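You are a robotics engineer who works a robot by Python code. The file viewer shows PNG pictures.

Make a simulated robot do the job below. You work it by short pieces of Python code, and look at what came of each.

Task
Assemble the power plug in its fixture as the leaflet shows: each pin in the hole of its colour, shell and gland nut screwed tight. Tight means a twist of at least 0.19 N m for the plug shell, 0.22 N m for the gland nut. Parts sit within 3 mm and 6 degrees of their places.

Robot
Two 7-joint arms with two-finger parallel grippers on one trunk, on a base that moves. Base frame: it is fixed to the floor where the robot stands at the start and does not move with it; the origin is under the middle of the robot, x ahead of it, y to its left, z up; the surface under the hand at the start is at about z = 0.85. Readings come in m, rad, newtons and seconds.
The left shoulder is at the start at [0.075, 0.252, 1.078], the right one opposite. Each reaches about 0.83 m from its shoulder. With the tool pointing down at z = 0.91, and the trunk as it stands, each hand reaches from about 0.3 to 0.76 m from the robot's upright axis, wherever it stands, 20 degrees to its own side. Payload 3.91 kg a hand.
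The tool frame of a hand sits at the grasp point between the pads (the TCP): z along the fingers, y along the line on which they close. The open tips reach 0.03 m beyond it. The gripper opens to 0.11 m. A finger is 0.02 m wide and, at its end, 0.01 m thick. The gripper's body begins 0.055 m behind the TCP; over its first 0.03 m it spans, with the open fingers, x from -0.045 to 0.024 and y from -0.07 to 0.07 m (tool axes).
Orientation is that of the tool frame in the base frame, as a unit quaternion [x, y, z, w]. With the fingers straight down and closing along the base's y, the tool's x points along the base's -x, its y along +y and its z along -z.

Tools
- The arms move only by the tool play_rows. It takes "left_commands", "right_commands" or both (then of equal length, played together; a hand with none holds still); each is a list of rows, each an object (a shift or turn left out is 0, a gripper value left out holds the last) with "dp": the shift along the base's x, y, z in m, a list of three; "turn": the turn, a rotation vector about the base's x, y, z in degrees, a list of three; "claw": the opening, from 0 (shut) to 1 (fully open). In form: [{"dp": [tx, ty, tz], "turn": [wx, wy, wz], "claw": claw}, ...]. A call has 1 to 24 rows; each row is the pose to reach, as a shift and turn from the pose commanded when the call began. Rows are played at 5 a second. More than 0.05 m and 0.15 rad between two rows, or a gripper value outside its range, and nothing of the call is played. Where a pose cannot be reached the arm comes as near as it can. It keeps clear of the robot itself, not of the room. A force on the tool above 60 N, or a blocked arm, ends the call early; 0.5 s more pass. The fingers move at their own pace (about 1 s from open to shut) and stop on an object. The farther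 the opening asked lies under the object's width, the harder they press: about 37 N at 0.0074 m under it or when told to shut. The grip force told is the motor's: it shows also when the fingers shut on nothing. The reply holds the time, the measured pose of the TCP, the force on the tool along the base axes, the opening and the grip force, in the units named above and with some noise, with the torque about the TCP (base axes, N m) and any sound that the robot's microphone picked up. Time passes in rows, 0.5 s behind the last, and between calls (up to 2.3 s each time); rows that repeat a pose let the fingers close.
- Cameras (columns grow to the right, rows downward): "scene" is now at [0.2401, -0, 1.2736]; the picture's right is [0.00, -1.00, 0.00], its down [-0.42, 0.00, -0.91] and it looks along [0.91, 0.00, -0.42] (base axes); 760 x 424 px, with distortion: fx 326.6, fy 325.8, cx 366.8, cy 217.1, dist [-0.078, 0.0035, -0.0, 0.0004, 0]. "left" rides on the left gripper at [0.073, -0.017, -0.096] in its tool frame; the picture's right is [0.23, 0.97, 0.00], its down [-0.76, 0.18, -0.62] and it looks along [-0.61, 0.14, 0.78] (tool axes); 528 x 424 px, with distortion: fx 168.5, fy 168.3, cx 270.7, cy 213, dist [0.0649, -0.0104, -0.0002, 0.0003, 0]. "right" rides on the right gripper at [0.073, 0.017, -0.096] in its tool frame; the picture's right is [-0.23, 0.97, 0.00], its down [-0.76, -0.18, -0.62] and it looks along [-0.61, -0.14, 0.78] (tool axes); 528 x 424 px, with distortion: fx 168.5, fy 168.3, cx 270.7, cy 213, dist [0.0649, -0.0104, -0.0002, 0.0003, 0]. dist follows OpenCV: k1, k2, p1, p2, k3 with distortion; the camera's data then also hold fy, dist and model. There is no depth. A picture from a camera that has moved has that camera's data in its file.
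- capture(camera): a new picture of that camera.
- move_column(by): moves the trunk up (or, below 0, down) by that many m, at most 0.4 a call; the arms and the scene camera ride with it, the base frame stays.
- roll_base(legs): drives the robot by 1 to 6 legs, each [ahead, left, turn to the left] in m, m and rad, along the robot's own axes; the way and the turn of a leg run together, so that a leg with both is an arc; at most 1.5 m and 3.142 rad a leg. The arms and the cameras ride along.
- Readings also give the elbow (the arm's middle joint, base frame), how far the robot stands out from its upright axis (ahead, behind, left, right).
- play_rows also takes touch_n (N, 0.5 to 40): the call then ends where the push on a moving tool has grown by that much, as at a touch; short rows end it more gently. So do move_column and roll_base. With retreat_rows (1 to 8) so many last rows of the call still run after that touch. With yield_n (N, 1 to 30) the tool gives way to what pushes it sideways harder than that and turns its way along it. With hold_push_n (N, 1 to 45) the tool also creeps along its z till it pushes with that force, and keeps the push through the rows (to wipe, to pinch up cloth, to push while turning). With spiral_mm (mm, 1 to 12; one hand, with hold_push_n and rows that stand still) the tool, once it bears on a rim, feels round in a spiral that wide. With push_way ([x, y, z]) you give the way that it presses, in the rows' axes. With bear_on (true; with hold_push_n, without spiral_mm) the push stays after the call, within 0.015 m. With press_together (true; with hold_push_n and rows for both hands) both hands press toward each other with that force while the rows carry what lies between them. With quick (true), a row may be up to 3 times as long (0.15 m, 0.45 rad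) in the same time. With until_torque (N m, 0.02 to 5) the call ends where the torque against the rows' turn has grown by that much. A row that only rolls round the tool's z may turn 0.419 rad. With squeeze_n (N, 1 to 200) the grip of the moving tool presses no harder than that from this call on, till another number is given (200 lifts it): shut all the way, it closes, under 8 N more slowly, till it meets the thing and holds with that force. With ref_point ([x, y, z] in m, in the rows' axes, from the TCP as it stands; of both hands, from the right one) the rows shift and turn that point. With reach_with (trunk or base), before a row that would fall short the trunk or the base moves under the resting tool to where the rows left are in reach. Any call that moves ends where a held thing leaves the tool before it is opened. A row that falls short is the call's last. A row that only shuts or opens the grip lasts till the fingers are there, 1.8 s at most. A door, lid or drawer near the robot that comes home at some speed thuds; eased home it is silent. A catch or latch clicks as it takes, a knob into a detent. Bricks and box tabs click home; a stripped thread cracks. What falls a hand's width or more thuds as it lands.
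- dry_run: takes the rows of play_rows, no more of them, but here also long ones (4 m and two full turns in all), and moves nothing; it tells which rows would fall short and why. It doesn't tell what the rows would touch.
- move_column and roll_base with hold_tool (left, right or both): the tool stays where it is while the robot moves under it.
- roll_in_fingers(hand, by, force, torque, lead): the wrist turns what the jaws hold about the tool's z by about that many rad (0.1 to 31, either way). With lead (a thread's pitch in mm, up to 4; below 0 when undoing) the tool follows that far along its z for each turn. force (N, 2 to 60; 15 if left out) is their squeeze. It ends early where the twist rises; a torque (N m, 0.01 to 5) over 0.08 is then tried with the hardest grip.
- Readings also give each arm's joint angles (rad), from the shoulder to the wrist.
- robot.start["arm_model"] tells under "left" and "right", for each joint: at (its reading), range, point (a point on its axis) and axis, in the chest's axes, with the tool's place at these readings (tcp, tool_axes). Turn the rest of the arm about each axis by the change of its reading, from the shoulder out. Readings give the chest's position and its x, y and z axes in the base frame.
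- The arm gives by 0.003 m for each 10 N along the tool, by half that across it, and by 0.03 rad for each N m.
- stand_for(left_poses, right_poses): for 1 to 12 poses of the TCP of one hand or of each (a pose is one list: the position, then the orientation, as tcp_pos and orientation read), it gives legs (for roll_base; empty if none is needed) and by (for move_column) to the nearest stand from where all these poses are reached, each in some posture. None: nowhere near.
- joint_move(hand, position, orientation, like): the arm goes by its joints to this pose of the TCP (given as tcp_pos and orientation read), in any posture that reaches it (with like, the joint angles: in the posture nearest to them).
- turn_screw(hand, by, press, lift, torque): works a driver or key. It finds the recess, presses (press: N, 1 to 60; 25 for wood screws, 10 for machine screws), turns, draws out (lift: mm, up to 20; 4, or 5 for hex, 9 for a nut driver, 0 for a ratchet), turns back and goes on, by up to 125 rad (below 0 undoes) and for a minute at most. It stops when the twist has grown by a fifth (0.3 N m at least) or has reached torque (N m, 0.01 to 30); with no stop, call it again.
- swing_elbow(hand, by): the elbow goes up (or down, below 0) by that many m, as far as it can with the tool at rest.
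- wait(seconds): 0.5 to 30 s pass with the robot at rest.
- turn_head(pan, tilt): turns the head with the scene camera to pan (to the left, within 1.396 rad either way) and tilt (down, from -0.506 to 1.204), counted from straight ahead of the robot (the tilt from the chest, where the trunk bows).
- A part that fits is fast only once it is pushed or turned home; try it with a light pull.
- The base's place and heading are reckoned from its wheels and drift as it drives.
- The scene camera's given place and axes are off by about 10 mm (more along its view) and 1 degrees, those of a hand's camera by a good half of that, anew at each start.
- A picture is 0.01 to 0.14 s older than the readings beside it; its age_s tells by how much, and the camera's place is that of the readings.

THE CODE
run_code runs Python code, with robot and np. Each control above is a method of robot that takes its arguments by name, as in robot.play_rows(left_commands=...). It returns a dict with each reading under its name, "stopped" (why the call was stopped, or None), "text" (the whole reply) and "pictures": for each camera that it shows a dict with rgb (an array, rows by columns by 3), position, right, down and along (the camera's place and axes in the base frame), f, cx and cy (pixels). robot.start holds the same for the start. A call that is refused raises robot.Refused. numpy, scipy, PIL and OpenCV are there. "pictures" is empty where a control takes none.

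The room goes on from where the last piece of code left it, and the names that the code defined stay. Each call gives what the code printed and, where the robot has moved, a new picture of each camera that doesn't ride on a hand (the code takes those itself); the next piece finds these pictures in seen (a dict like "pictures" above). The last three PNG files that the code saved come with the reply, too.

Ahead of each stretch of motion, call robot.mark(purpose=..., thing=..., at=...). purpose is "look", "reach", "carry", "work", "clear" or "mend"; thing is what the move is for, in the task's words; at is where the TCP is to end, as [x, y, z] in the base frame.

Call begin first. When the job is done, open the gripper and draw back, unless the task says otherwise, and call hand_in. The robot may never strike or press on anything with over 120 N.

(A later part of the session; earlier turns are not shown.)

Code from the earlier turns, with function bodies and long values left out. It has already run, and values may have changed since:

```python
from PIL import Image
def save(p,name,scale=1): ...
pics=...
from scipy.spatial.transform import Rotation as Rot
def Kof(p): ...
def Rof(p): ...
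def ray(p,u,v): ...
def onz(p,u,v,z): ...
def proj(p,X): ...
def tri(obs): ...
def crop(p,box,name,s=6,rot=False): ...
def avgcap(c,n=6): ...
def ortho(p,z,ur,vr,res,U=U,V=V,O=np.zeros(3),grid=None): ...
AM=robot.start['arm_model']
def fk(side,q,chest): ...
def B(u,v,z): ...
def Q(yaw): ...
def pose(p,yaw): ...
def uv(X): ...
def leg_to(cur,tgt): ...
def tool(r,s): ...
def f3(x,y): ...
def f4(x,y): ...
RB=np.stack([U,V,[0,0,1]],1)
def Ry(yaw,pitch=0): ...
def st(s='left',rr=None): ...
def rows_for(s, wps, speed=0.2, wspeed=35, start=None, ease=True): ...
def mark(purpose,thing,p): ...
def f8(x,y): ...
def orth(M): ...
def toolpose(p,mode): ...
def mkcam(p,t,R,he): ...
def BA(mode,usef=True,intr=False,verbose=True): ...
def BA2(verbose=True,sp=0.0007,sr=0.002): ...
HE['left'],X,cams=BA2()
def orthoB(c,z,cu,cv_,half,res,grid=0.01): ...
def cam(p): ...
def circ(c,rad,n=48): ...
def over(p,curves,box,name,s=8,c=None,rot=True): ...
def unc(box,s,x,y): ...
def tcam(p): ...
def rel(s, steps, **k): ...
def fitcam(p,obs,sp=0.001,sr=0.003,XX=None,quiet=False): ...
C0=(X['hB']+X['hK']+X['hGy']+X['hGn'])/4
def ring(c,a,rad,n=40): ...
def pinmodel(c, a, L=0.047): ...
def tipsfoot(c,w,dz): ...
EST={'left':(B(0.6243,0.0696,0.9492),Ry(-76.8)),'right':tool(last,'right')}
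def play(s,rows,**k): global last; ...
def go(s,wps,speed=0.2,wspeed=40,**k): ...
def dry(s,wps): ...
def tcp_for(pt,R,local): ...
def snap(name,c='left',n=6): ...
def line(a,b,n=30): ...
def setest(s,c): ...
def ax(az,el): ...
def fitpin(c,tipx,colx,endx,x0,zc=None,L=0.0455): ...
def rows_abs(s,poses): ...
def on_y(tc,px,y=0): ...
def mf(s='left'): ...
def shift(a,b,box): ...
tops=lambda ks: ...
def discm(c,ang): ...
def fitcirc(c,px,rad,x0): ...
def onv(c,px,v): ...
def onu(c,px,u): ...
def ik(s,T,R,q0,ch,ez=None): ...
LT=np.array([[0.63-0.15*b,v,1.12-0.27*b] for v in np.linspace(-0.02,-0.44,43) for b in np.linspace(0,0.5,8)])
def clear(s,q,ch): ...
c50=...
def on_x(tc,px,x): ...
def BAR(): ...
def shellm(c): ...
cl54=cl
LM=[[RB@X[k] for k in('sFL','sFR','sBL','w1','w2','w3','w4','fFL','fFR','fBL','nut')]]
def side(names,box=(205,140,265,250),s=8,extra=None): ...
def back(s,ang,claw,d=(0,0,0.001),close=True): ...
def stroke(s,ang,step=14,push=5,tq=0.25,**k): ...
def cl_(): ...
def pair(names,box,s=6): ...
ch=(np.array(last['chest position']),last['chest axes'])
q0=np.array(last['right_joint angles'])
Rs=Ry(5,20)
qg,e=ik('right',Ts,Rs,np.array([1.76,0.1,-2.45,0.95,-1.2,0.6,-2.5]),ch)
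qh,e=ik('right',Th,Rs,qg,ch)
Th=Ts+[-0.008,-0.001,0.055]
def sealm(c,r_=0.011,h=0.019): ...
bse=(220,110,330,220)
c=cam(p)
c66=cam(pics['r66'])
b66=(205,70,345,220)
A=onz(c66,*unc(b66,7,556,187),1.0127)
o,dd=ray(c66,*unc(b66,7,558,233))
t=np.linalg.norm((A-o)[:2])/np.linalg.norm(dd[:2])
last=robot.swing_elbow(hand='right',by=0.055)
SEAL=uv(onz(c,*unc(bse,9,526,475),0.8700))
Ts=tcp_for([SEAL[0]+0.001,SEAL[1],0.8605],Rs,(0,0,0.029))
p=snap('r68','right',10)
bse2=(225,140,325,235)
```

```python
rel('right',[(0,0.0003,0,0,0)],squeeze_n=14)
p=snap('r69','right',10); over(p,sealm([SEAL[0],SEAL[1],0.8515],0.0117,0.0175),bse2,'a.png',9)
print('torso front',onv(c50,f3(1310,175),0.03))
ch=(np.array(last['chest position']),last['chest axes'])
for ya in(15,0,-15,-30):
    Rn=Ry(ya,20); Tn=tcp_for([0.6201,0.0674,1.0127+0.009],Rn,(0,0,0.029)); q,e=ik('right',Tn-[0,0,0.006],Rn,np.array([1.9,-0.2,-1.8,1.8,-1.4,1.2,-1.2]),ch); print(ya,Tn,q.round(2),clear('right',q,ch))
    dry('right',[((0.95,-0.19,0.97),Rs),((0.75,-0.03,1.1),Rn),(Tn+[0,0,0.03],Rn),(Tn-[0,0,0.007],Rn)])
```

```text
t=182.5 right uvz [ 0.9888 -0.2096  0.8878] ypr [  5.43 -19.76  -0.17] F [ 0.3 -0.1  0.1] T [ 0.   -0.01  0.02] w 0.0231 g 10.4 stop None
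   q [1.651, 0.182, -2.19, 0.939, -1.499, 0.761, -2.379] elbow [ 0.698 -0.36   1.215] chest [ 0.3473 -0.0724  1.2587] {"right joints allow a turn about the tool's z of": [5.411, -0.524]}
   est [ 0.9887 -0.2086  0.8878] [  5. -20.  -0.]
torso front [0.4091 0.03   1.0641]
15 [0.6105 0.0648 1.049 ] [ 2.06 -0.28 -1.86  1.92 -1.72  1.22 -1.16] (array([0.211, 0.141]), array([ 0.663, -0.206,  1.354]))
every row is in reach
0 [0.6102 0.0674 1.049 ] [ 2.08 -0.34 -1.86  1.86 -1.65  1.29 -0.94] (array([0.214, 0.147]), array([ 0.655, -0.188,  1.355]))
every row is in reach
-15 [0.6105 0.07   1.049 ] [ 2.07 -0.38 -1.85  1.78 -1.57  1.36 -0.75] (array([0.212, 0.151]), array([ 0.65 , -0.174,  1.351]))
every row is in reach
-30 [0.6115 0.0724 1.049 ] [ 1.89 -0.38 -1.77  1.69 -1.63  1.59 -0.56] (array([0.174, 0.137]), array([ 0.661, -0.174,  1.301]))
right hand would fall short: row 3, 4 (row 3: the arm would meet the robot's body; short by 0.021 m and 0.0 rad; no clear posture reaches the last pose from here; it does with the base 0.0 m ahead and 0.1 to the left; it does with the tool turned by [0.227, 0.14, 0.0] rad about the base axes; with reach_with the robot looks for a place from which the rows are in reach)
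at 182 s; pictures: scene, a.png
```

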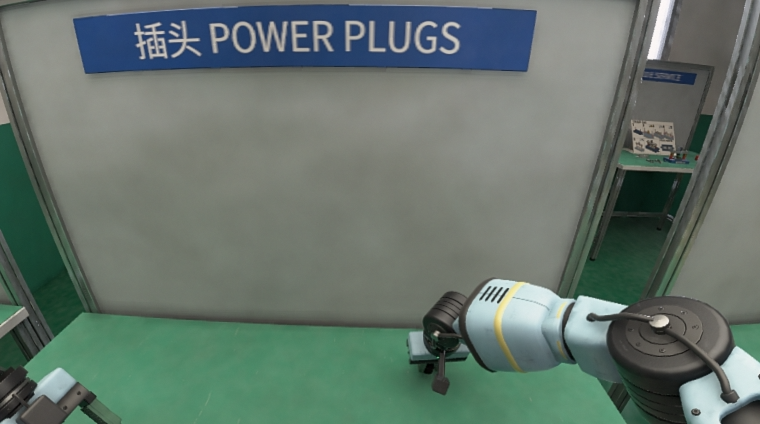

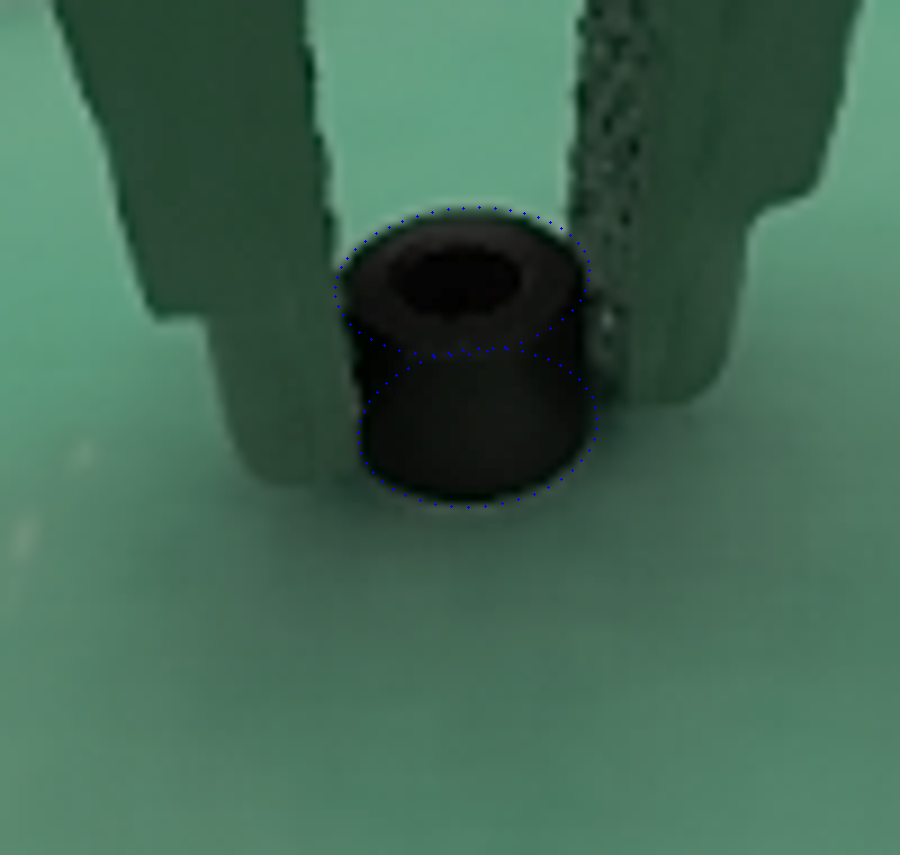

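```python
print({k:np.round(v,4) for k,v in X.items()})
print(list(pics))
p=snap('r70','right'); crop(p,(225,140,325,235),'a.png',9)
p=snap('s70','scene'); Image.fromarray(p['rgb']).resize((1520,848),Image.BICUBIC).save('b.png')
p=snap('l70','left'); Image.fromarray(p['rgb']).resize((1056,848),Image.BICUBIC).rotate(180).save('c.png')
st('right');st('left')
```

```text
{'disc': array([0.8139, 0.0337, 0.8629]), 'fBL': array([0.6751, 0.1312, 0.8576]), 'fFL': array([0.5663, 0.131 , 0.8576]), 'fFR': array([0.5666, 0.0032, 0.8576]), 'hB': array([0.6201, 0.0828, 0.9157]), 'hGn': array([0.6048, 0.0673, 0.9157]), 'hGy': array([0.6202, 0.0519, 0.9157]), 'hK': array([0.6355, 0.0675, 0.9157]), 'nut': array([0.5323, 0.1465, 0.8763]), 'pB': array([0.6201, 0.2465, 0.9403]), 'pGn': array([0.62  , 0.3263, 0.9403]), 'pGy': array([0.6197, 0.2864, 0.9403]), 'pK': array([0.6199, 0.3663, 0.9403]), 'rBR': array([0.6494, 0.207 , 0.8544]), 'rFL': array([0.5906, 0.4055, 0.8544]), 'rFR': array([0.5907, 0.2069, 0.8544]), 'rS': array([0.6204, 0.2138, 0.8568]), 'sBL': array([0.6633, 0.1225, 0.8602]), 'sFL': array([0.5767, 0.1224, 0.8603]), 'sFR': array([0.5763, 0.0128, 0.8603]), 'tBR': array([0.6398, 0.2221, 0.9062]), 'tFL': array([0.6007, 0.3915, 0.9062]), 'tFR': array([0.6006, 0.2219, 0.9062]), 'rH': array([0.62  , 0.2465, 0.9062]), 'tB': array([0.6201, 0.0828, 0.9498]), 'tK': array([0.6355, 0.0675, 0.9498]), 'tGy': array([0.6202, 0.0519, 0.9498]), 'tGn': array([0.6048, 0.0673, 0.9498]), 'rHK': array([0.62  , 0.3663, 0.9062]), 'rHGy': array([0.62  , 0.2864, 0.9062]), 'cB': array([0.6201, 0.0828, 0.9197]), 'cK': array([0.6355, 0.0675, 0.9197]), 'cGy': array([0.6202, 0.0519, 0.9197]), 'cGn': array([0.6048, 0.0673, 0.9197]), 'w1': array([0.5907, 0.0962, 0.8905]), 'w2': array([0.5903, 0.0733, 0.8905]),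 'w3': array([0.5903, 0.0636, 0.8905]), 'w4': array([0.5908, 0.0397, 0.8905]), 'shT': array([ 0.8528, -0.3836,  0.9488]), 'seal': array([ 0.9961, -0.2044,  0.8656]), 'disc0': array([0.8142, 0.0338, 0.8625])}
['s0', 'r0', 'l0', 's1', 'l1', 'r1', 'l2', 'r2', 's2', 'l3', 'l4', 'l5', 'l6', 'l7', 'l8', 'l8b', 'r8', 'l9', 'l10', 'l11', 'l12', 'l13', 'l14', 'l15', 'l16', 'l17', 'r17', 'l18', 'r18', 'l19', 'l20', 'l21', 'l22', 'l23', 'l24', 'l25', 'l26', 'l27', 'l28', 'l29', 'l30', 'l31', 'l32', 'l33', 'l34', 'l35', 'l36', 'l37', 'l38', 'l39', 'l40', 'l41', 'l42', 'l43', 'l44', 'l45', 'r45', 'l46', 'l47', 'l48', 'l49', 'r49', 's49', 'l50', 'r50', 's50', 'r51', 'r52', 'r53', 'r54', 'l54', 'r55', 'l55', 'r56', 'l56', 'r57', 'l57', 'r58', 'l58', 'r59', 'l59', 'l60', 'l61', 'l62', 'l63', 'l64', 'r64', 'r65', 'r66', 'l66', 'r67', 'r68', 'r69']
t=182.5 right uvz [ 0.9888 -0.2096  0.8878] ypr [  5.43 -19.76  -0.17] F [ 0.3 -0.1  0.1] T [ 0.   -0.01  0.02] w 0.0231 g 10.4 stop None
   q [1.651, 0.182, -2.19, 0.939, -1.499, 0.761, -2.379] elbow [ 0.698 -0.36   1.215] chest [ 0.3473 -0.0724  1.2587] {"right joints allow a turn about the tool's z of": [5.411, -0.524]}
t=182.5 left uvz [0.6754 0.248  1.0424] ypr [-95.05 -34.92  -0.02] F [-0.3  0.4 -0.7] T [-0.01  0.02  0.  ] w 0.0887 g 0.1 stop None
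   q [0.983, 1.489, -0.99, 2.114, 2.005, -1.192, -1.182] elbow [0.417 0.508 1.232] chest [ 0.3473 -0.0724  1.2587] {"right joints allow a turn about the tool's z of": [5.411, -0.524]}
at 182 s; pictures: a.png, b.png, c.png
```

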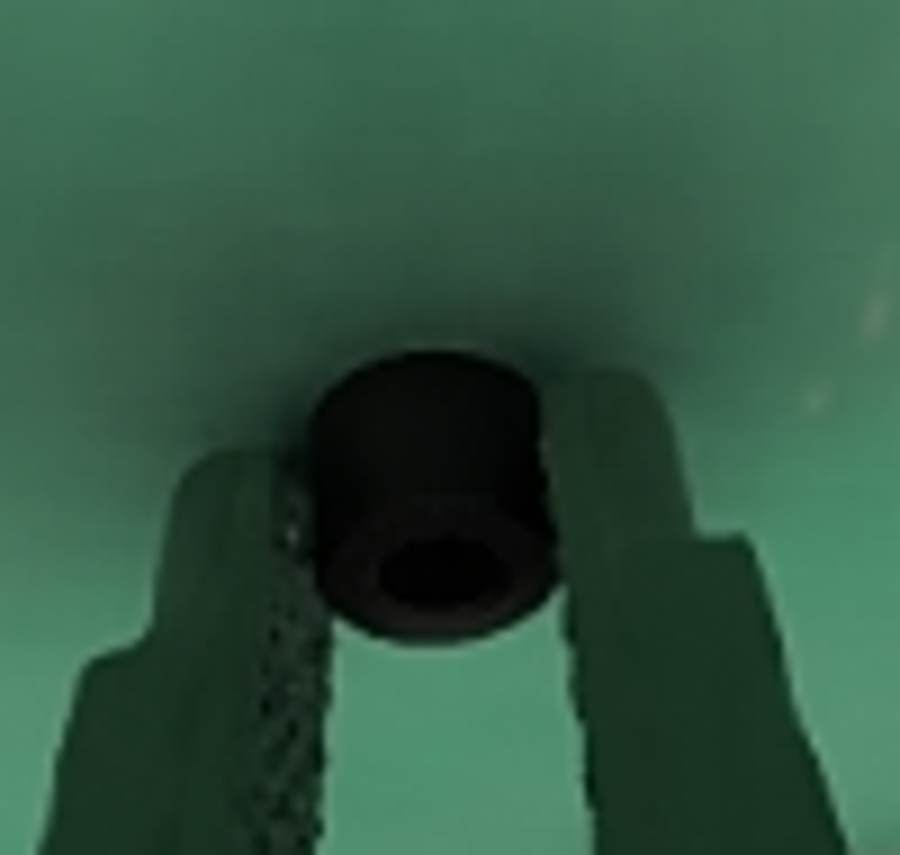

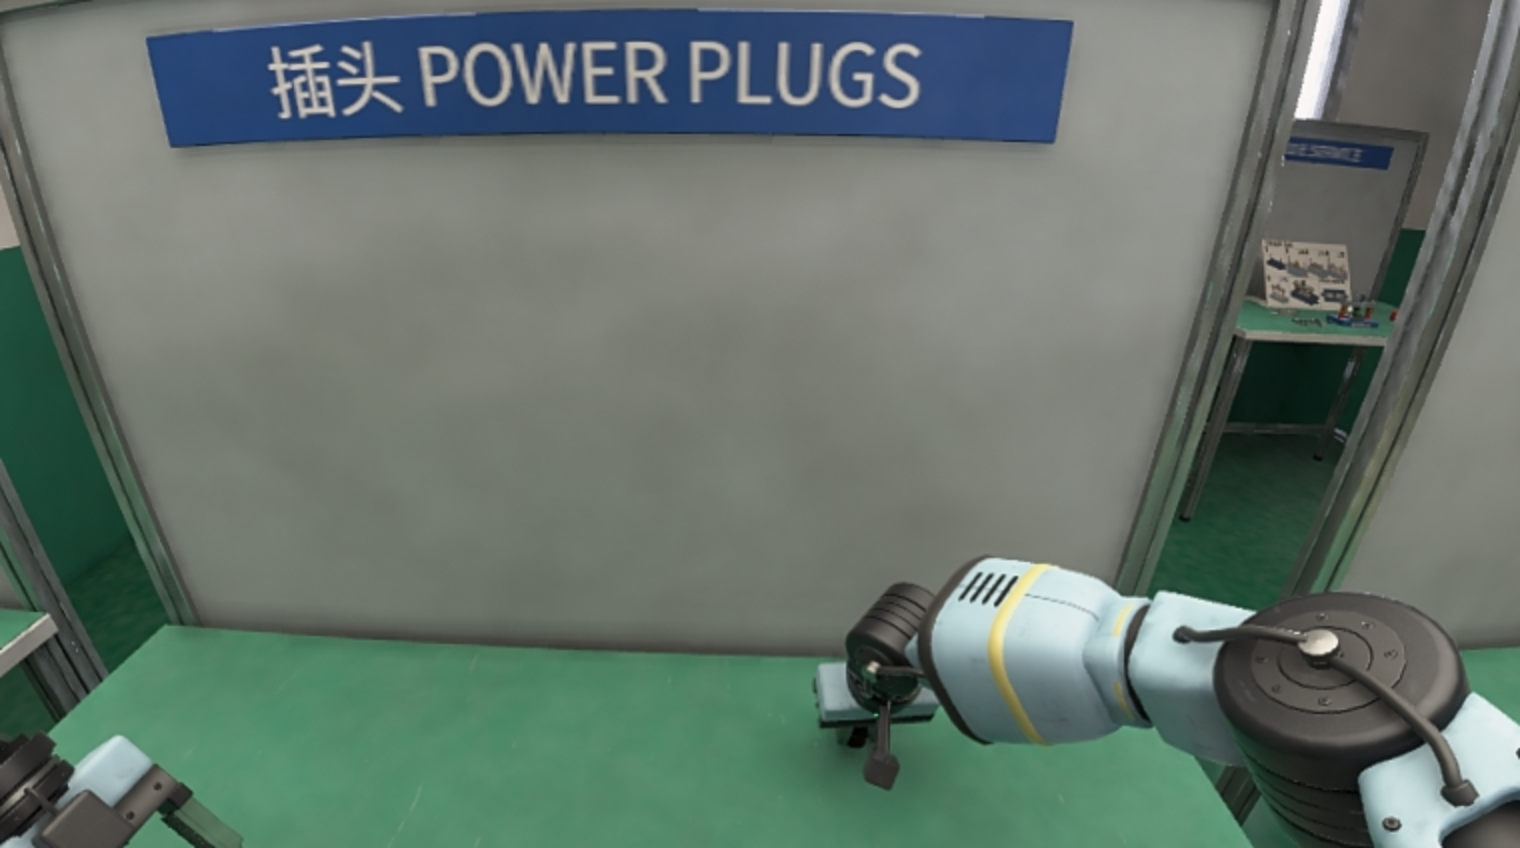

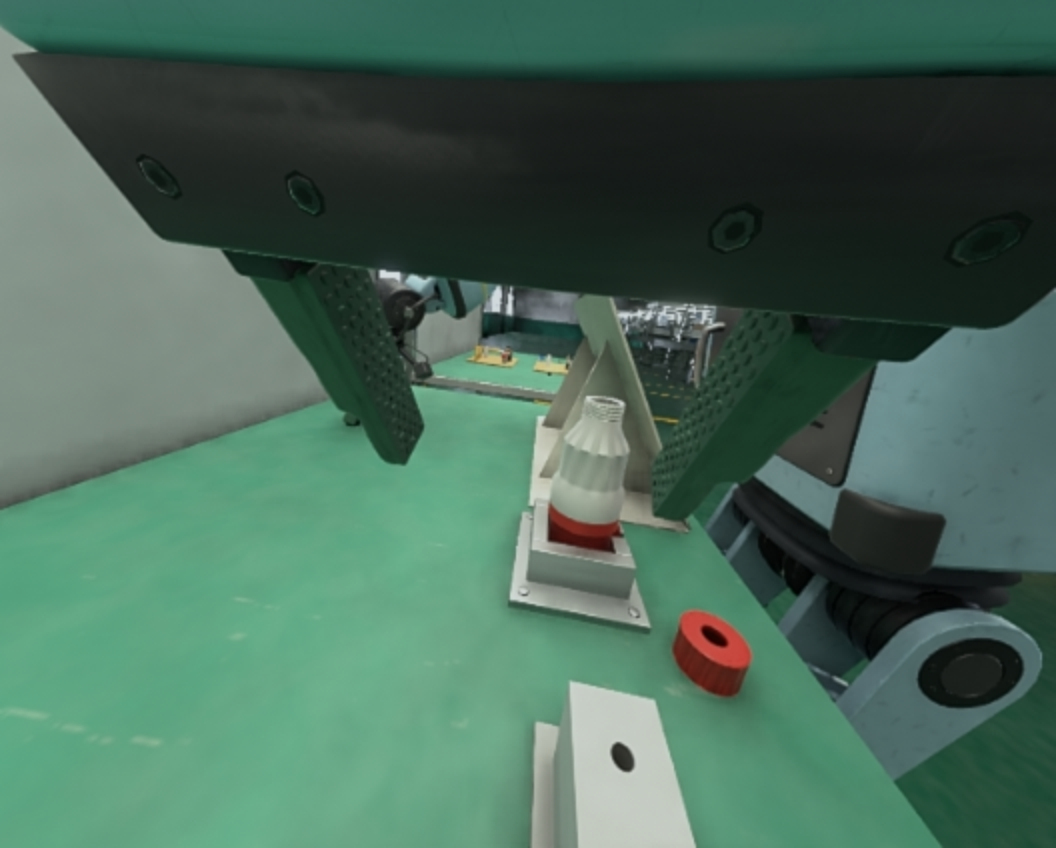

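```python
print(LT[[0,-1]],LT.shape)
sealb=np.array([0.9978,-0.2081,0.8515])
SLOC=EST['right'][1].T@(B(*sealb)-EST['right'][0]); print('seal bottom in tool',SLOC)
Rn=Ry(15,20)
NT=np.array([*C0[:2],1.0127])
hov=tcp_for(NT+[0,0,0.012],Rn,SLOC); print(hov)
wps=[((0.9887,-0.2086,0.905),None,None),((0.955,-0.18,0.975),Ry(6,20),None),((0.80,0.0,1.09),Ry(11,20),None),((0.66,0.062,1.10),Rn,None),(tuple(hov+[0,0,0.015]),Rn,None),(tuple(hov),Rn,None)]
rows=rows_for('right',wps,0.15,40,start=EST['right']); print(len(rows))
t0,R0=EST['right']
for r_ in rows:
    t=t0+r_['dp']; R=Rot.from_rotvec(r_['turn'],degrees=True).as_matrix()@R0
    print(uv(t).round(3),'cam',uv(t+R@[0.073,0.017,-0.096]).round(3),'wrist',uv(t+R@[0,0,-0.22]).round(3))
print(robot.dry_run(right_commands=rows)['text'])
```

```text
[[ 0.63  -0.02   1.12 ]
 [ 0.555 -0.44   0.985]] (344, 3)
seal bottom in tool [ 0.0039 -0.0003  0.0372]
[0.6113 0.0653 1.061 ]
20
[ 0.989 -0.209  0.903] cam [ 0.886 -0.201  0.969] wrist [ 0.914 -0.215  1.11 ]
[ 0.982 -0.203  0.932] cam [ 0.88  -0.196  0.997] wrist [ 0.907 -0.21   1.139]
[ 0.967 -0.191  0.959] cam [ 0.864 -0.184  1.024] wrist [ 0.892 -0.198  1.166]
[ 0.951 -0.176  0.98 ] cam [ 0.849 -0.17   1.045] wrist [ 0.876 -0.184  1.187]
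[ 0.936 -0.16   0.998] cam [ 0.833 -0.155  1.064] wrist [ 0.861 -0.169  1.205]
[ 0.92  -0.14   1.016] cam [ 0.817 -0.136  1.082] wrist [ 0.845 -0.15   1.223]
[ 0.903 -0.118  1.033] cam [ 0.8   -0.115  1.099] wrist [ 0.828 -0.129  1.24 ]
[ 0.885 -0.095  1.049] cam [ 0.782 -0.093  1.114] wrist [ 0.81  -0.106  1.256]
[ 0.866 -0.071  1.063] cam [ 0.763 -0.07   1.128] wrist [ 0.791 -0.083  1.269]
[ 0.846 -0.048  1.074] cam [ 0.743 -0.048  1.139] wrist [ 0.772 -0.06   1.281]
[ 0.826 -0.025  1.083] cam [ 0.723 -0.027  1.148] wrist [ 0.752 -0.039  1.29 ]
[ 0.806 -0.005  1.089] cam [ 0.703 -0.008  1.154] wrist [ 0.732 -0.019  1.296]
[0.784 0.012 1.092] cam [0.681 0.009 1.158] wrist [ 0.71  -0.003  1.299]
[0.757 0.028 1.095] cam [0.654 0.023 1.16 ] wrist [0.683 0.012 1.302]
[0.727 0.042 1.098] cam [0.624 0.035 1.163] wrist [0.654 0.025 1.304]
[0.696 0.053 1.099] cam [0.594 0.045 1.164] wrist [0.623 0.034 1.306]
[0.667 0.061 1.1  ] cam [0.565 0.051 1.165] wrist [0.594 0.041 1.307]
[0.634 0.065 1.094] cam [0.532 0.055 1.16 ] wrist [0.562 0.045 1.301]
[0.611 0.065 1.076] cam [0.509 0.055 1.141] wrist [0.539 0.046 1.283]
[0.611 0.065 1.061] cam [0.509 0.055 1.126] wrist [0.539 0.046 1.268]
every row is in reach
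at 182 s; pictures: scene
```

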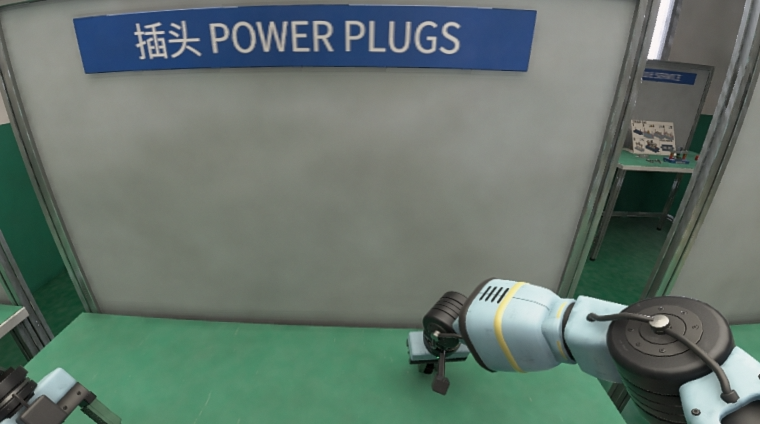

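```python
ch=(np.array(last['chest position']),last['chest axes'])
print(AM['right']['range'])
for yw in (5,10):
    Rn=Ry(yw,20); hov=tcp_for(NT+[0,0,0.012],Rn,SLOC)
    wps=[((0.9887,-0.2086,0.905),None,None),((0.955,-0.18,0.975),None,None),((0.80,0.0,1.09),None,None),((0.66,0.066,1.10),Rn,None),(tuple(hov+[0,0,0.015]),Rn,None),(tuple(hov),Rn,None)]
    rows=rows_for('right',wps,0.15,40,start=EST['right'])
    q=np.array(last['right_joint angles'])
    for r_ in rows:
        t=t0+r_['dp']; R=Rot.from_rotvec(r_['turn'],degrees=True).as_matrix()@R0
        q,e=ik('right',uv(t),R,q,ch); print(q.round(2),round(e,2),clear('right',q,ch))
    print(robot.dry_run(right_commands=rows)['text'])
```

```text
[[-1.15192, 2.96706], [-0.40143, 2.56563], [-2.56563, 2.56563], [0.03491, 2.51327], [-2.86234, 2.86234], [-2.00713, 2.00713], [-3.00197, 3.00197]]
[ 1.68  0.19 -2.19  0.97 -1.5   0.77 -2.36] 0.0 (array([0.112, 0.126]), array([ 0.697, -0.365,  1.227]))
[ 1.76  0.22 -2.19  1.07 -1.51  0.8  -2.31] 0.0 (array([0.132, 0.147]), array([ 0.697, -0.374,  1.251]))
[ 1.83  0.24 -2.2   1.2  -1.53  0.83 -2.21] 0.0 (array([0.152, 0.166]), array([ 0.696, -0.379,  1.276]))
[ 1.89  0.24 -2.2   1.29 -1.54  0.86 -2.13] 0.0 (array([0.167, 0.18 ]), array([ 0.694, -0.38 ,  1.296]))
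[ 1.94  0.23 -2.19  1.36 -1.55  0.88 -2.06] 0.0 (array([0.179, 0.191]), array([ 0.692, -0.377,  1.312]))
[ 1.99  0.21 -2.18  1.43 -1.55  0.91 -2.  ] 0.0 (array([0.19 , 0.199]), array([ 0.69 , -0.37 ,  1.328]))
[ 2.03  0.18 -2.16  1.48 -1.54  0.94 -1.93] 0.0 (array([0.199, 0.205]), array([ 0.688, -0.36 ,  1.342]))
[ 2.07  0.14 -2.14  1.52 -1.53  0.97 -1.87] 0.0 (array([0.208, 0.208]), array([ 0.685, -0.348,  1.354]))
[ 2.1   0.1  -2.12  1.55 -1.51  1.   -1.8 ] 0.0 (array([0.215, 0.207]), array([ 0.682, -0.333,  1.365]))
[ 2.13  0.06 -2.09  1.57 -1.5   1.03 -1.75] 0.0 (array([0.221, 0.201]), array([ 0.679, -0.318,  1.375]))
[ 2.15  0.01 -2.06  1.59 -1.48  1.05 -1.69] 0.0 (array([0.226, 0.193]), array([ 0.675, -0.302,  1.382]))
[ 2.17 -0.04 -2.04  1.6  -1.47  1.07 -1.63] 0.0 (array([0.23 , 0.185]), array([ 0.671, -0.286,  1.388]))
[ 2.19 -0.08 -2.02  1.63 -1.46  1.08 -1.57] 0.0 (array([0.234, 0.177]), array([ 0.666, -0.271,  1.394]))
[ 2.21 -0.13 -1.99  1.66 -1.46  1.1  -1.5 ] 0.0 (array([0.238, 0.171]), array([ 0.66 , -0.255,  1.4  ]))
[ 2.24 -0.17 -1.96  1.7  -1.45  1.11 -1.42] 0.0 (array([0.243, 0.17 ]), array([ 0.653, -0.24 ,  1.407]))
[ 2.27 -0.22 -1.93  1.74 -1.44  1.12 -1.33] 0.0 (array([0.248, 0.173]), array([ 0.645, -0.226,  1.413]))
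[ 2.29 -0.25 -1.9   1.78 -1.43  1.13 -1.26] 0.0 (array([0.252, 0.179]), array([ 0.637, -0.214,  1.418]))
[ 2.31 -0.29 -1.87  1.84 -1.44  1.13 -1.16] 0.0 (array([0.256, 0.184]), array([ 0.629, -0.202,  1.422]))
[ 2.31 -0.34 -1.88  1.88 -1.47  1.11 -1.06] 0.0 (array([0.255, 0.178]), array([ 0.625, -0.188,  1.419]))
[ 2.29 -0.36 -1.91  1.88 -1.5   1.09 -1.03] 0.0 (array([0.252, 0.166]), array([ 0.626, -0.183,  1.411]))
every row is in reach
[ 1.68  0.19 -2.19  0.97 -1.5   0.77 -2.36] 0.0 (array([0.112, 0.126]), array([ 0.697, -0.365,  1.227]))
[ 1.76  0.22 -2.19  1.07 -1.51  0.8  -2.31] 0.0 (array([0.132, 0.147]), array([ 0.697, -0.374,  1.251]))
[ 1.83  0.24 -2.2   1.2  -1.53  0.83 -2.21] 0.0 (array([0.152, 0.166]), array([ 0.696, -0.379,  1.276]))
[ 1.89  0.24 -2.2   1.29 -1.54  0.86 -2.13] 0.0 (array([0.167, 0.18 ]), array([ 0.694, -0.38 ,  1.296]))
[ 1.94  0.23 -2.19  1.36 -1.55  0.88 -2.06] 0.0 (array([0.179, 0.191]), array([ 0.692, -0.377,  1.312]))
[ 1.99  0.21 -2.18  1.43 -1.55  0.91 -2.  ] 0.0 (array([0.19 , 0.199]), array([ 0.69 , -0.37 ,  1.328]))
[ 2.03  0.18 -2.16  1.48 -1.54  0.94 -1.93] 0.0 (array([0.199, 0.205]), array([ 0.688, -0.36 ,  1.342]))
[ 2.07  0.14 -2.14  1.52 -1.53  0.97 -1.87] 0.0 (array([0.208, 0.208]), array([ 0.685, -0.348,  1.354]))
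[ 2.1   0.1  -2.12  1.55 -1.51  1.   -1.8 ] 0.0 (array([0.215, 0.207]), array([ 0.682, -0.333,  1.365]))
[ 2.13  0.06 -2.09  1.57 -1.5   1.03 -1.75] 0.0 (array([0.221, 0.201]), array([ 0.679, -0.318,  1.375]))
[ 2.15  0.01 -2.06  1.59 -1.48  1.05 -1.69] 0.0 (array([0.226, 0.193]), array([ 0.675, -0.302,  1.382]))
[ 2.17 -0.04 -2.04  1.6  -1.47  1.07 -1.63] 0.0 (array([0.23 , 0.185]), array([ 0.671, -0.286,  1.388]))
[ 2.19 -0.08 -2.02  1.63 -1.47  1.08 -1.58] 0.0 (array([0.233, 0.177]), array([ 0.666, -0.272,  1.394]))
[ 2.21 -0.12 -1.99  1.66 -1.46  1.09 -1.52] 0.0 (array([0.238, 0.171]), array([ 0.661, -0.258,  1.4  ]))
[ 2.24 -0.16 -1.96  1.71 -1.46  1.1  -1.46] 0.0 (array([0.242, 0.169]), array([ 0.654, -0.244,  1.406]))
[ 2.26 -0.2  -1.93  1.75 -1.46  1.1  -1.39] 0.0 (array([0.247, 0.171]), array([ 0.647, -0.231,  1.412]))
[ 2.28 -0.24 -1.89  1.79 -1.46  1.11 -1.33] 0.0 (array([0.251, 0.177]), array([ 0.64 , -0.219,  1.417]))
[ 2.31 -0.27 -1.87  1.86 -1.47  1.11 -1.23] 0.0 (array([0.255, 0.181]), array([ 0.632, -0.208,  1.422]))
[ 2.3  -0.32 -1.88  1.91 -1.5   1.09 -1.13] 0.0 (array([0.254, 0.175]), array([ 0.628, -0.194,  1.418]))
[ 2.28 -0.34 -1.91  1.91 -1.54  1.07 -1.1 ] 0.0 (array([0.251, 0.163]), array([ 0.63 , -0.189,  1.411]))
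every row is in reach
at 182 s; pictures: scene
```

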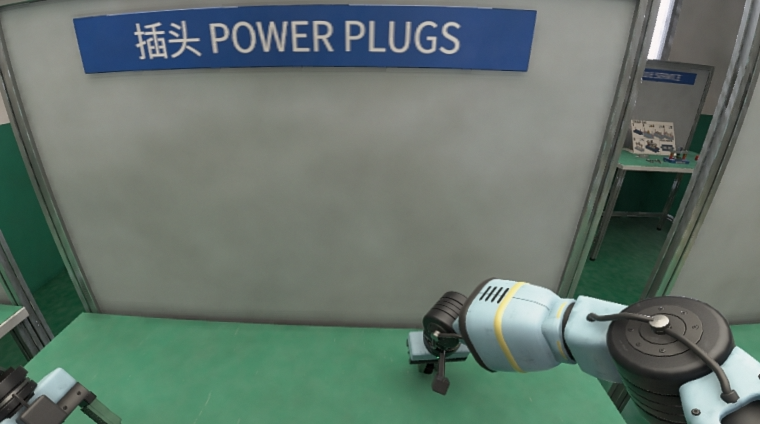

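```python
Rn=Ry(5,20); hov=tcp_for(NT+[0,0,0.010],Rn,SLOC)
wps=[((0.9887,-0.2086,0.905),None,None),((0.955,-0.18,0.975),None,None),((0.80,0.01,1.085),None,None),((0.66,0.067,1.095),Rn,None),(tuple(hov+[0,0,0.015]),Rn,None),(tuple(hov),Rn,None)]
mark('carry','seal',tcp_for(NT-[0,0,0.005],Rn,SLOC))
print(len(rows_for('right',wps,0.135,40,start=EST['right'])))
go('right',wps,0.135); cl_()
p=snap('r71','right'); crop(p,(225,120,325,235),'a.png',8,True)
crop(p,(0,0,528,300),'b.png',3,True)
p=snap('l71','left'); side(['l71'],box=(195,140,265,270))
```

```text
22
t=188.6 right uvz [0.6107 0.0668 1.0583] ypr [  5.57 -19.68  -0.33] F [-1.1  1.1 -1.2] T [0.03 0.03 0.01] w 0.0231 g 10.5 stop None
   q [1.848, -0.257, -1.695, 1.883, -1.806, 1.546, -1.079] elbow [ 0.681 -0.212  1.292] chest [ 0.3474 -0.0723  1.2587] {"right joints allow a turn about the tool's z of": [4.189, -1.92]}
   est [0.611  0.0669 1.059 ] [  5. -20.  -0.]
clear (array([0.166, 0.141]), array([ 0.679, -0.212,  1.293]))
at 189 s; pictures: scene, a.png, b.png, t.png
```

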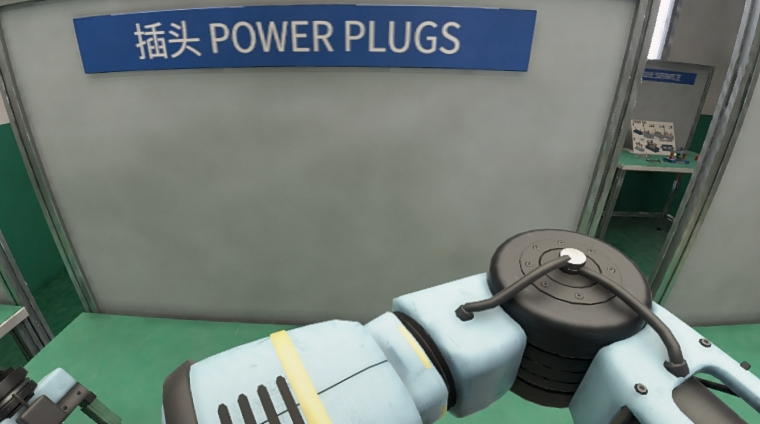

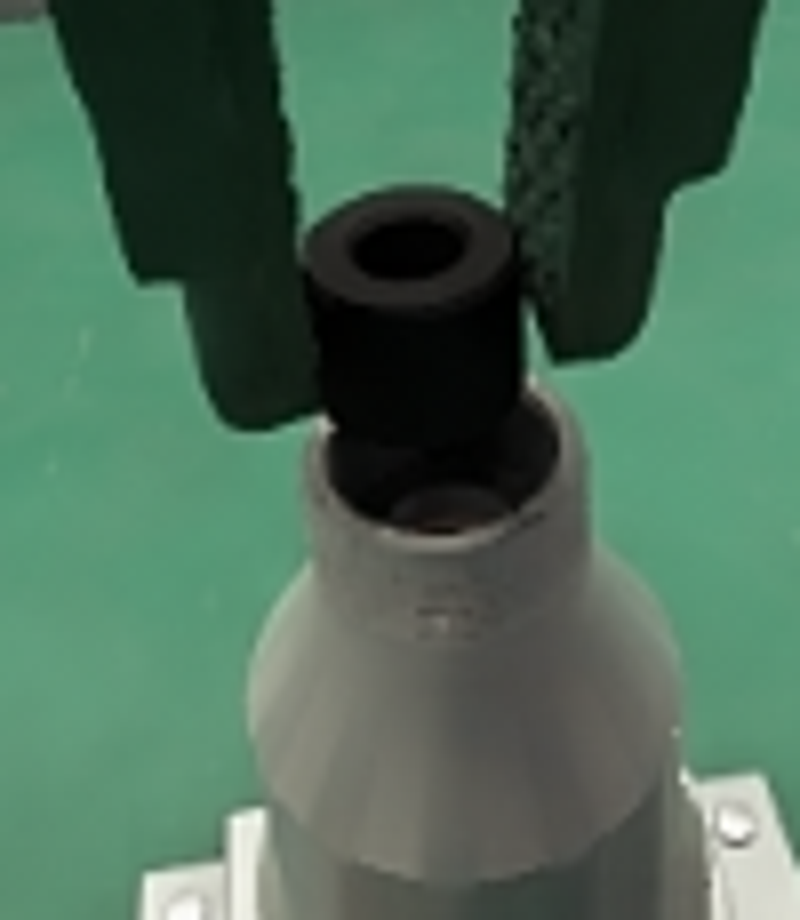

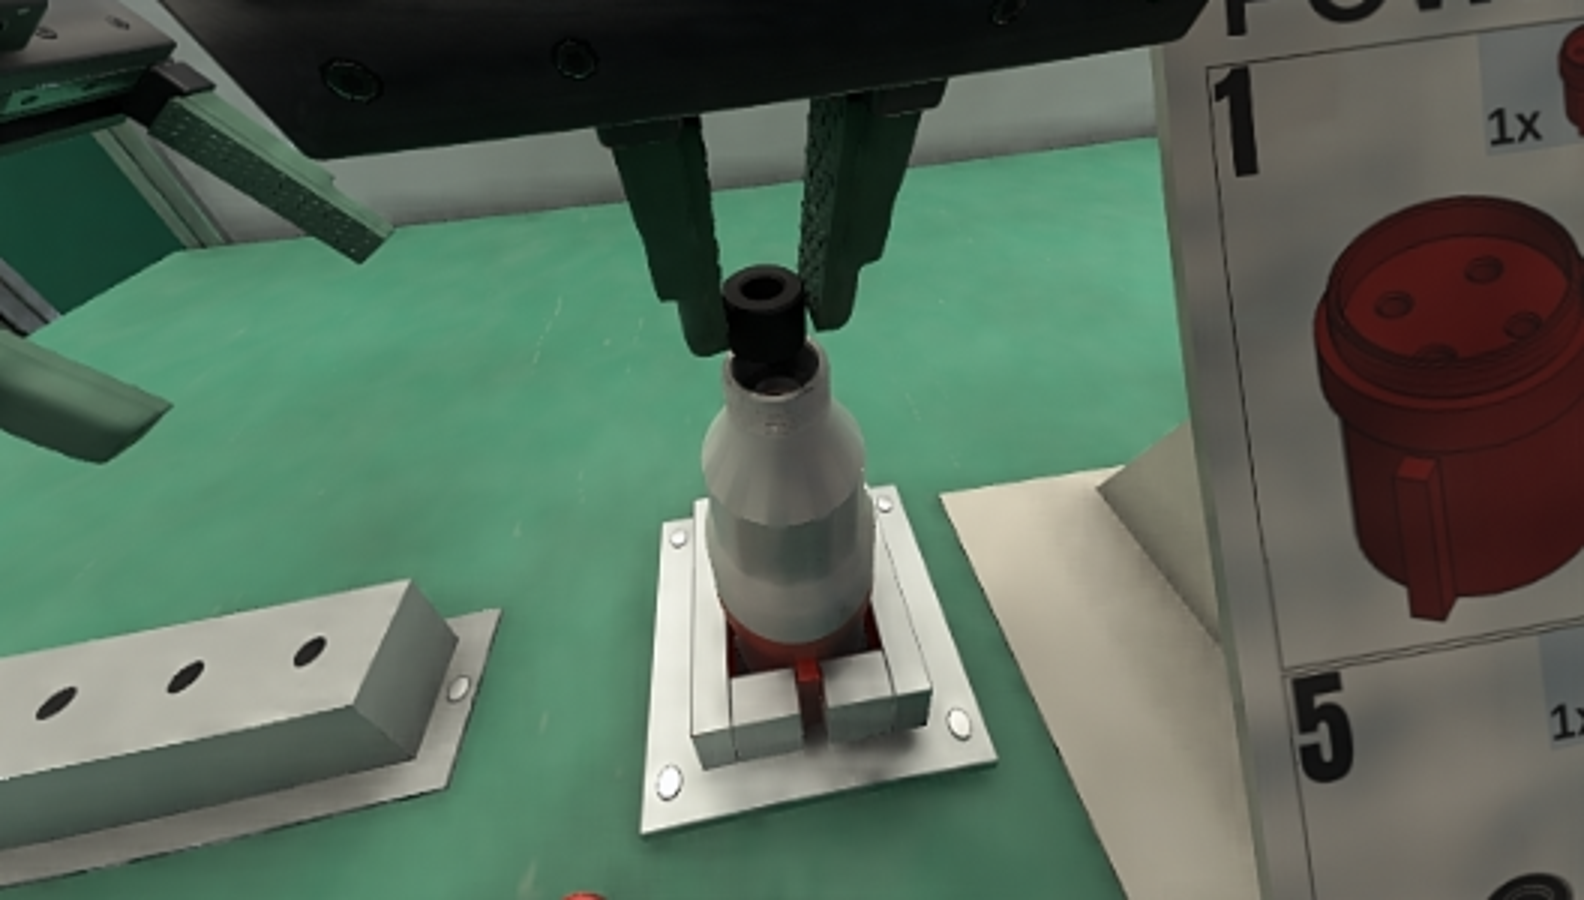

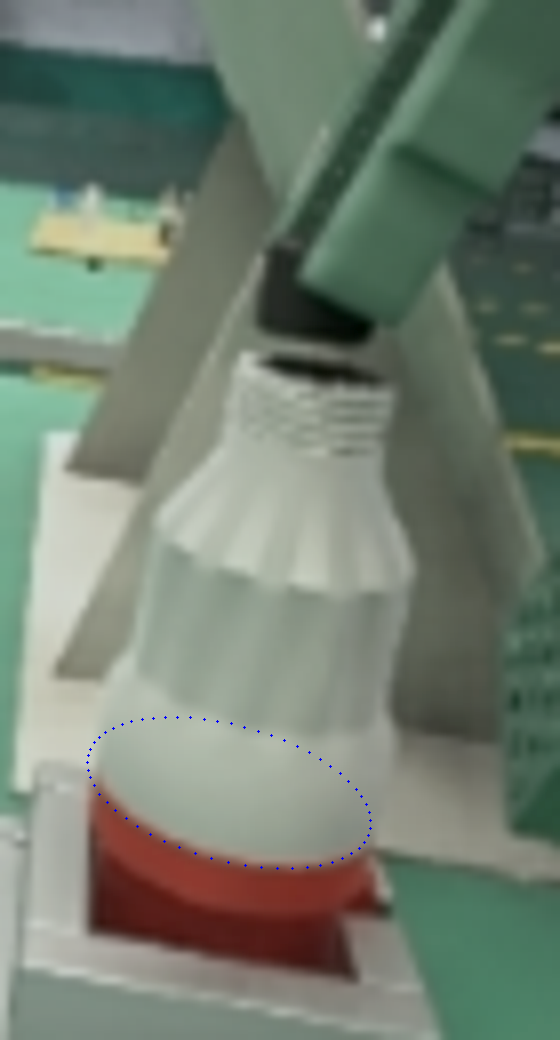

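```python
p=pics['r71']
c71=fitcam(p,{'sFL':f3(669,782),'sFR':f3(959,722),'sBL':f3(679,538),'fFL':f3(641,832),'fFR':f3(997,759),'fBL':f3(663,522),'rS':f3(458,688),'rH':f3(310,651),'rHGy':f3(186,677)})
sb=c71['tcp']+RB.T@c71['Rt']@SLOC; print('seal bottom',sb, 'NT',NT)
bx=(245,150,305,220)
cur=[circ(NT,0.016,40),circ(NT,0.0125,40)]+[circ(sb,0.0108,40),circ(sb+[0,0,0.0175],0.0116,40)]
over(p,cur,bx,'a.png',14,c71)
over(pics['l71'],cur,(205,205,245,250),'b.png',20,cl54)
im=np.array(Image.fromarray(p['rgb']).crop(bx).resize((60*14,70*14),Image.BICUBIC)); Image.fromarray((255*(im/255.)**0.45).astype(np.uint8)).rotate(180).save('c.png')
```

```text
fit d [ 0.0001  0.0002 -0.0007 -0.0028 -0.0017  0.0075] res px [ 0.3  0.4 -0.2 -0.4  0.5 -0.2 -0.4 -0.3 -0.   0.4 -0.  -0.1  0.2  0.4 -0.1 -0.2 -0.1 -0.2] true tcp [0.6112 0.0671 1.0583]
seal bottom [0.6203 0.0676 1.0221] NT [0.6201 0.0674 1.0127]
at 189 s; pictures: a.png, b.png, c.png
```

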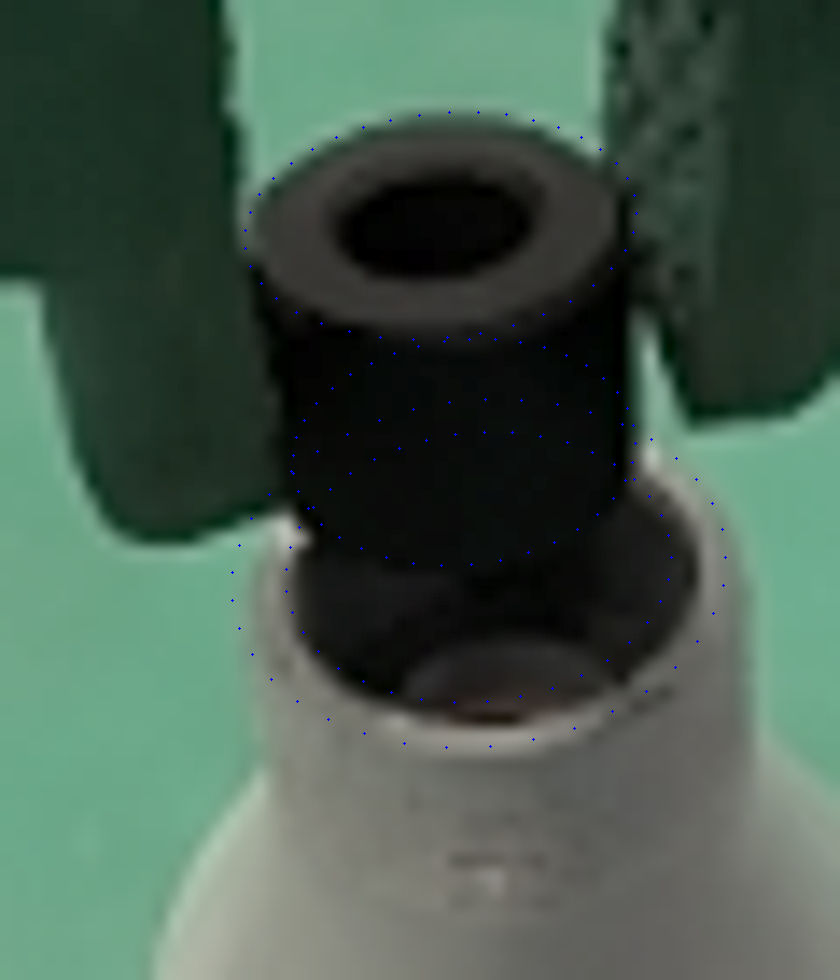

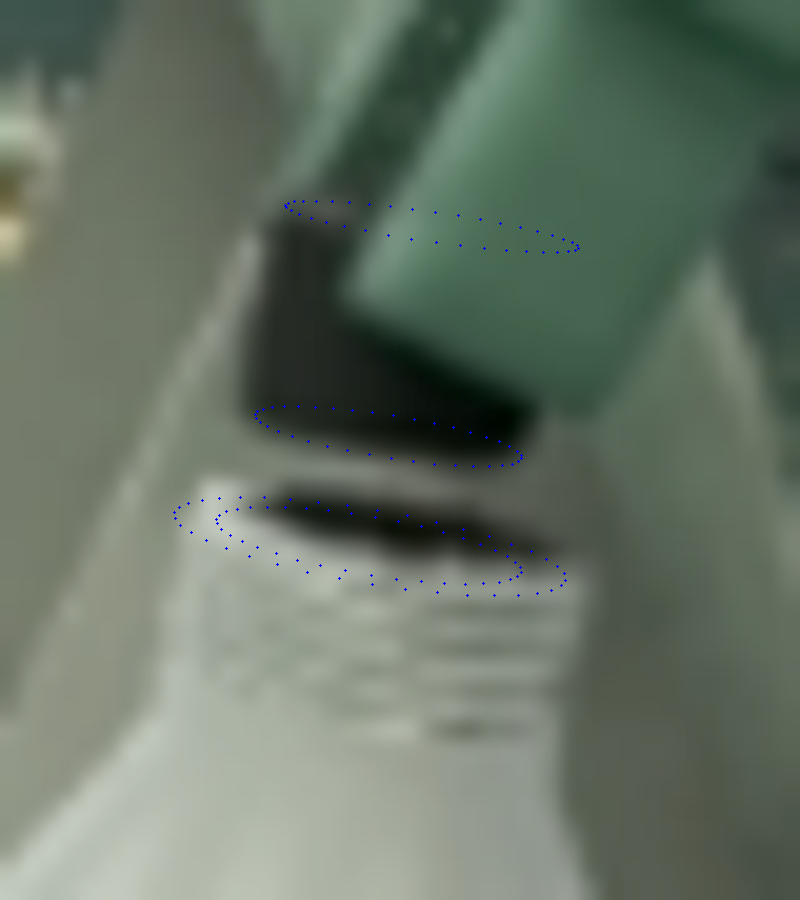

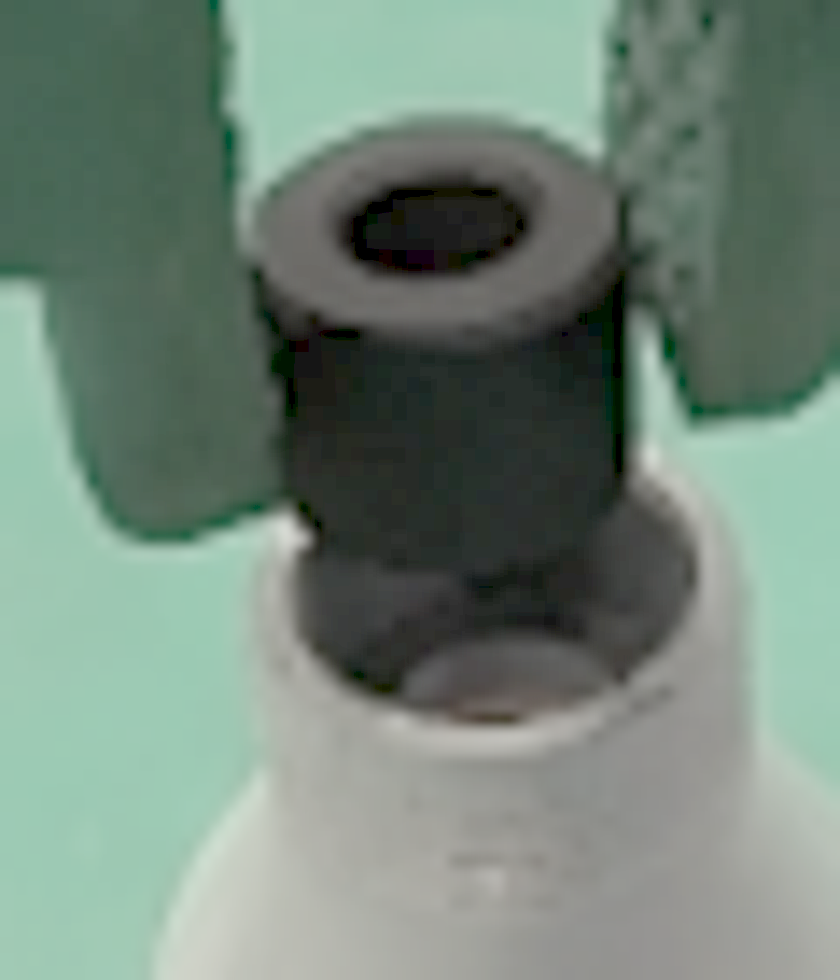

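```python
NT=np.array([0.6186,0.0661,1.0135])
rel('right',[(-0.001,-0.0008,-0.002),(-0.0016,-0.0013,-0.0045),(-0.0016,-0.0013,-0.007),(-0.0016,-0.0013,-0.009),(-0.0016,-0.0013,-0.011),(-0.0016,-0.0013,-0.0125),(-0.0016,-0.0013,-0.0137)],touch_n=4)
p=snap('r72','right'); im=np.array(Image.fromarray(p['rgb']).crop(bx).resize((60*14,70*14),Image.BICUBIC)); Image.fromarray((255*(im/255.)**0.5).astype(np.uint8)).rotate(180).save('a.png')
p=snap('l72','left'); over(p,[circ(NT,0.016,40)],(205,205,245,250),'b.png',20,cl54)
```

```text
t=190.4 right uvz [0.6078 0.0661 1.0489] ypr [  5.31 -19.76  -0.15] F [-0.4 -1.2 -0.5] T [0.01 0.   0.01] w 0.0231 g 11.4 stop stopped in row 7 (right hand): the force on the tool changed by as much as was asked; the commanded pose now lies on the row's line, as far along as the tool got
   q [1.834, -0.26, -1.717, 1.892, -1.824, 1.536, -1.063] elbow [ 0.68  -0.211  1.287] chest [ 0.3473 -0.0723  1.2587] {"right joints allow a turn about the tool's z of": [4.189, -1.92], 'stopped in row 7 (right hand)': "the force on the tool changed by as much as was asked; the commanded pose now lies on the row's line, as far along as the tool got"}
   est [0.6094 0.0656 1.0489] [  5. -20.  -0.]
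at 190 s; pictures: scene, a.png, b.png
```

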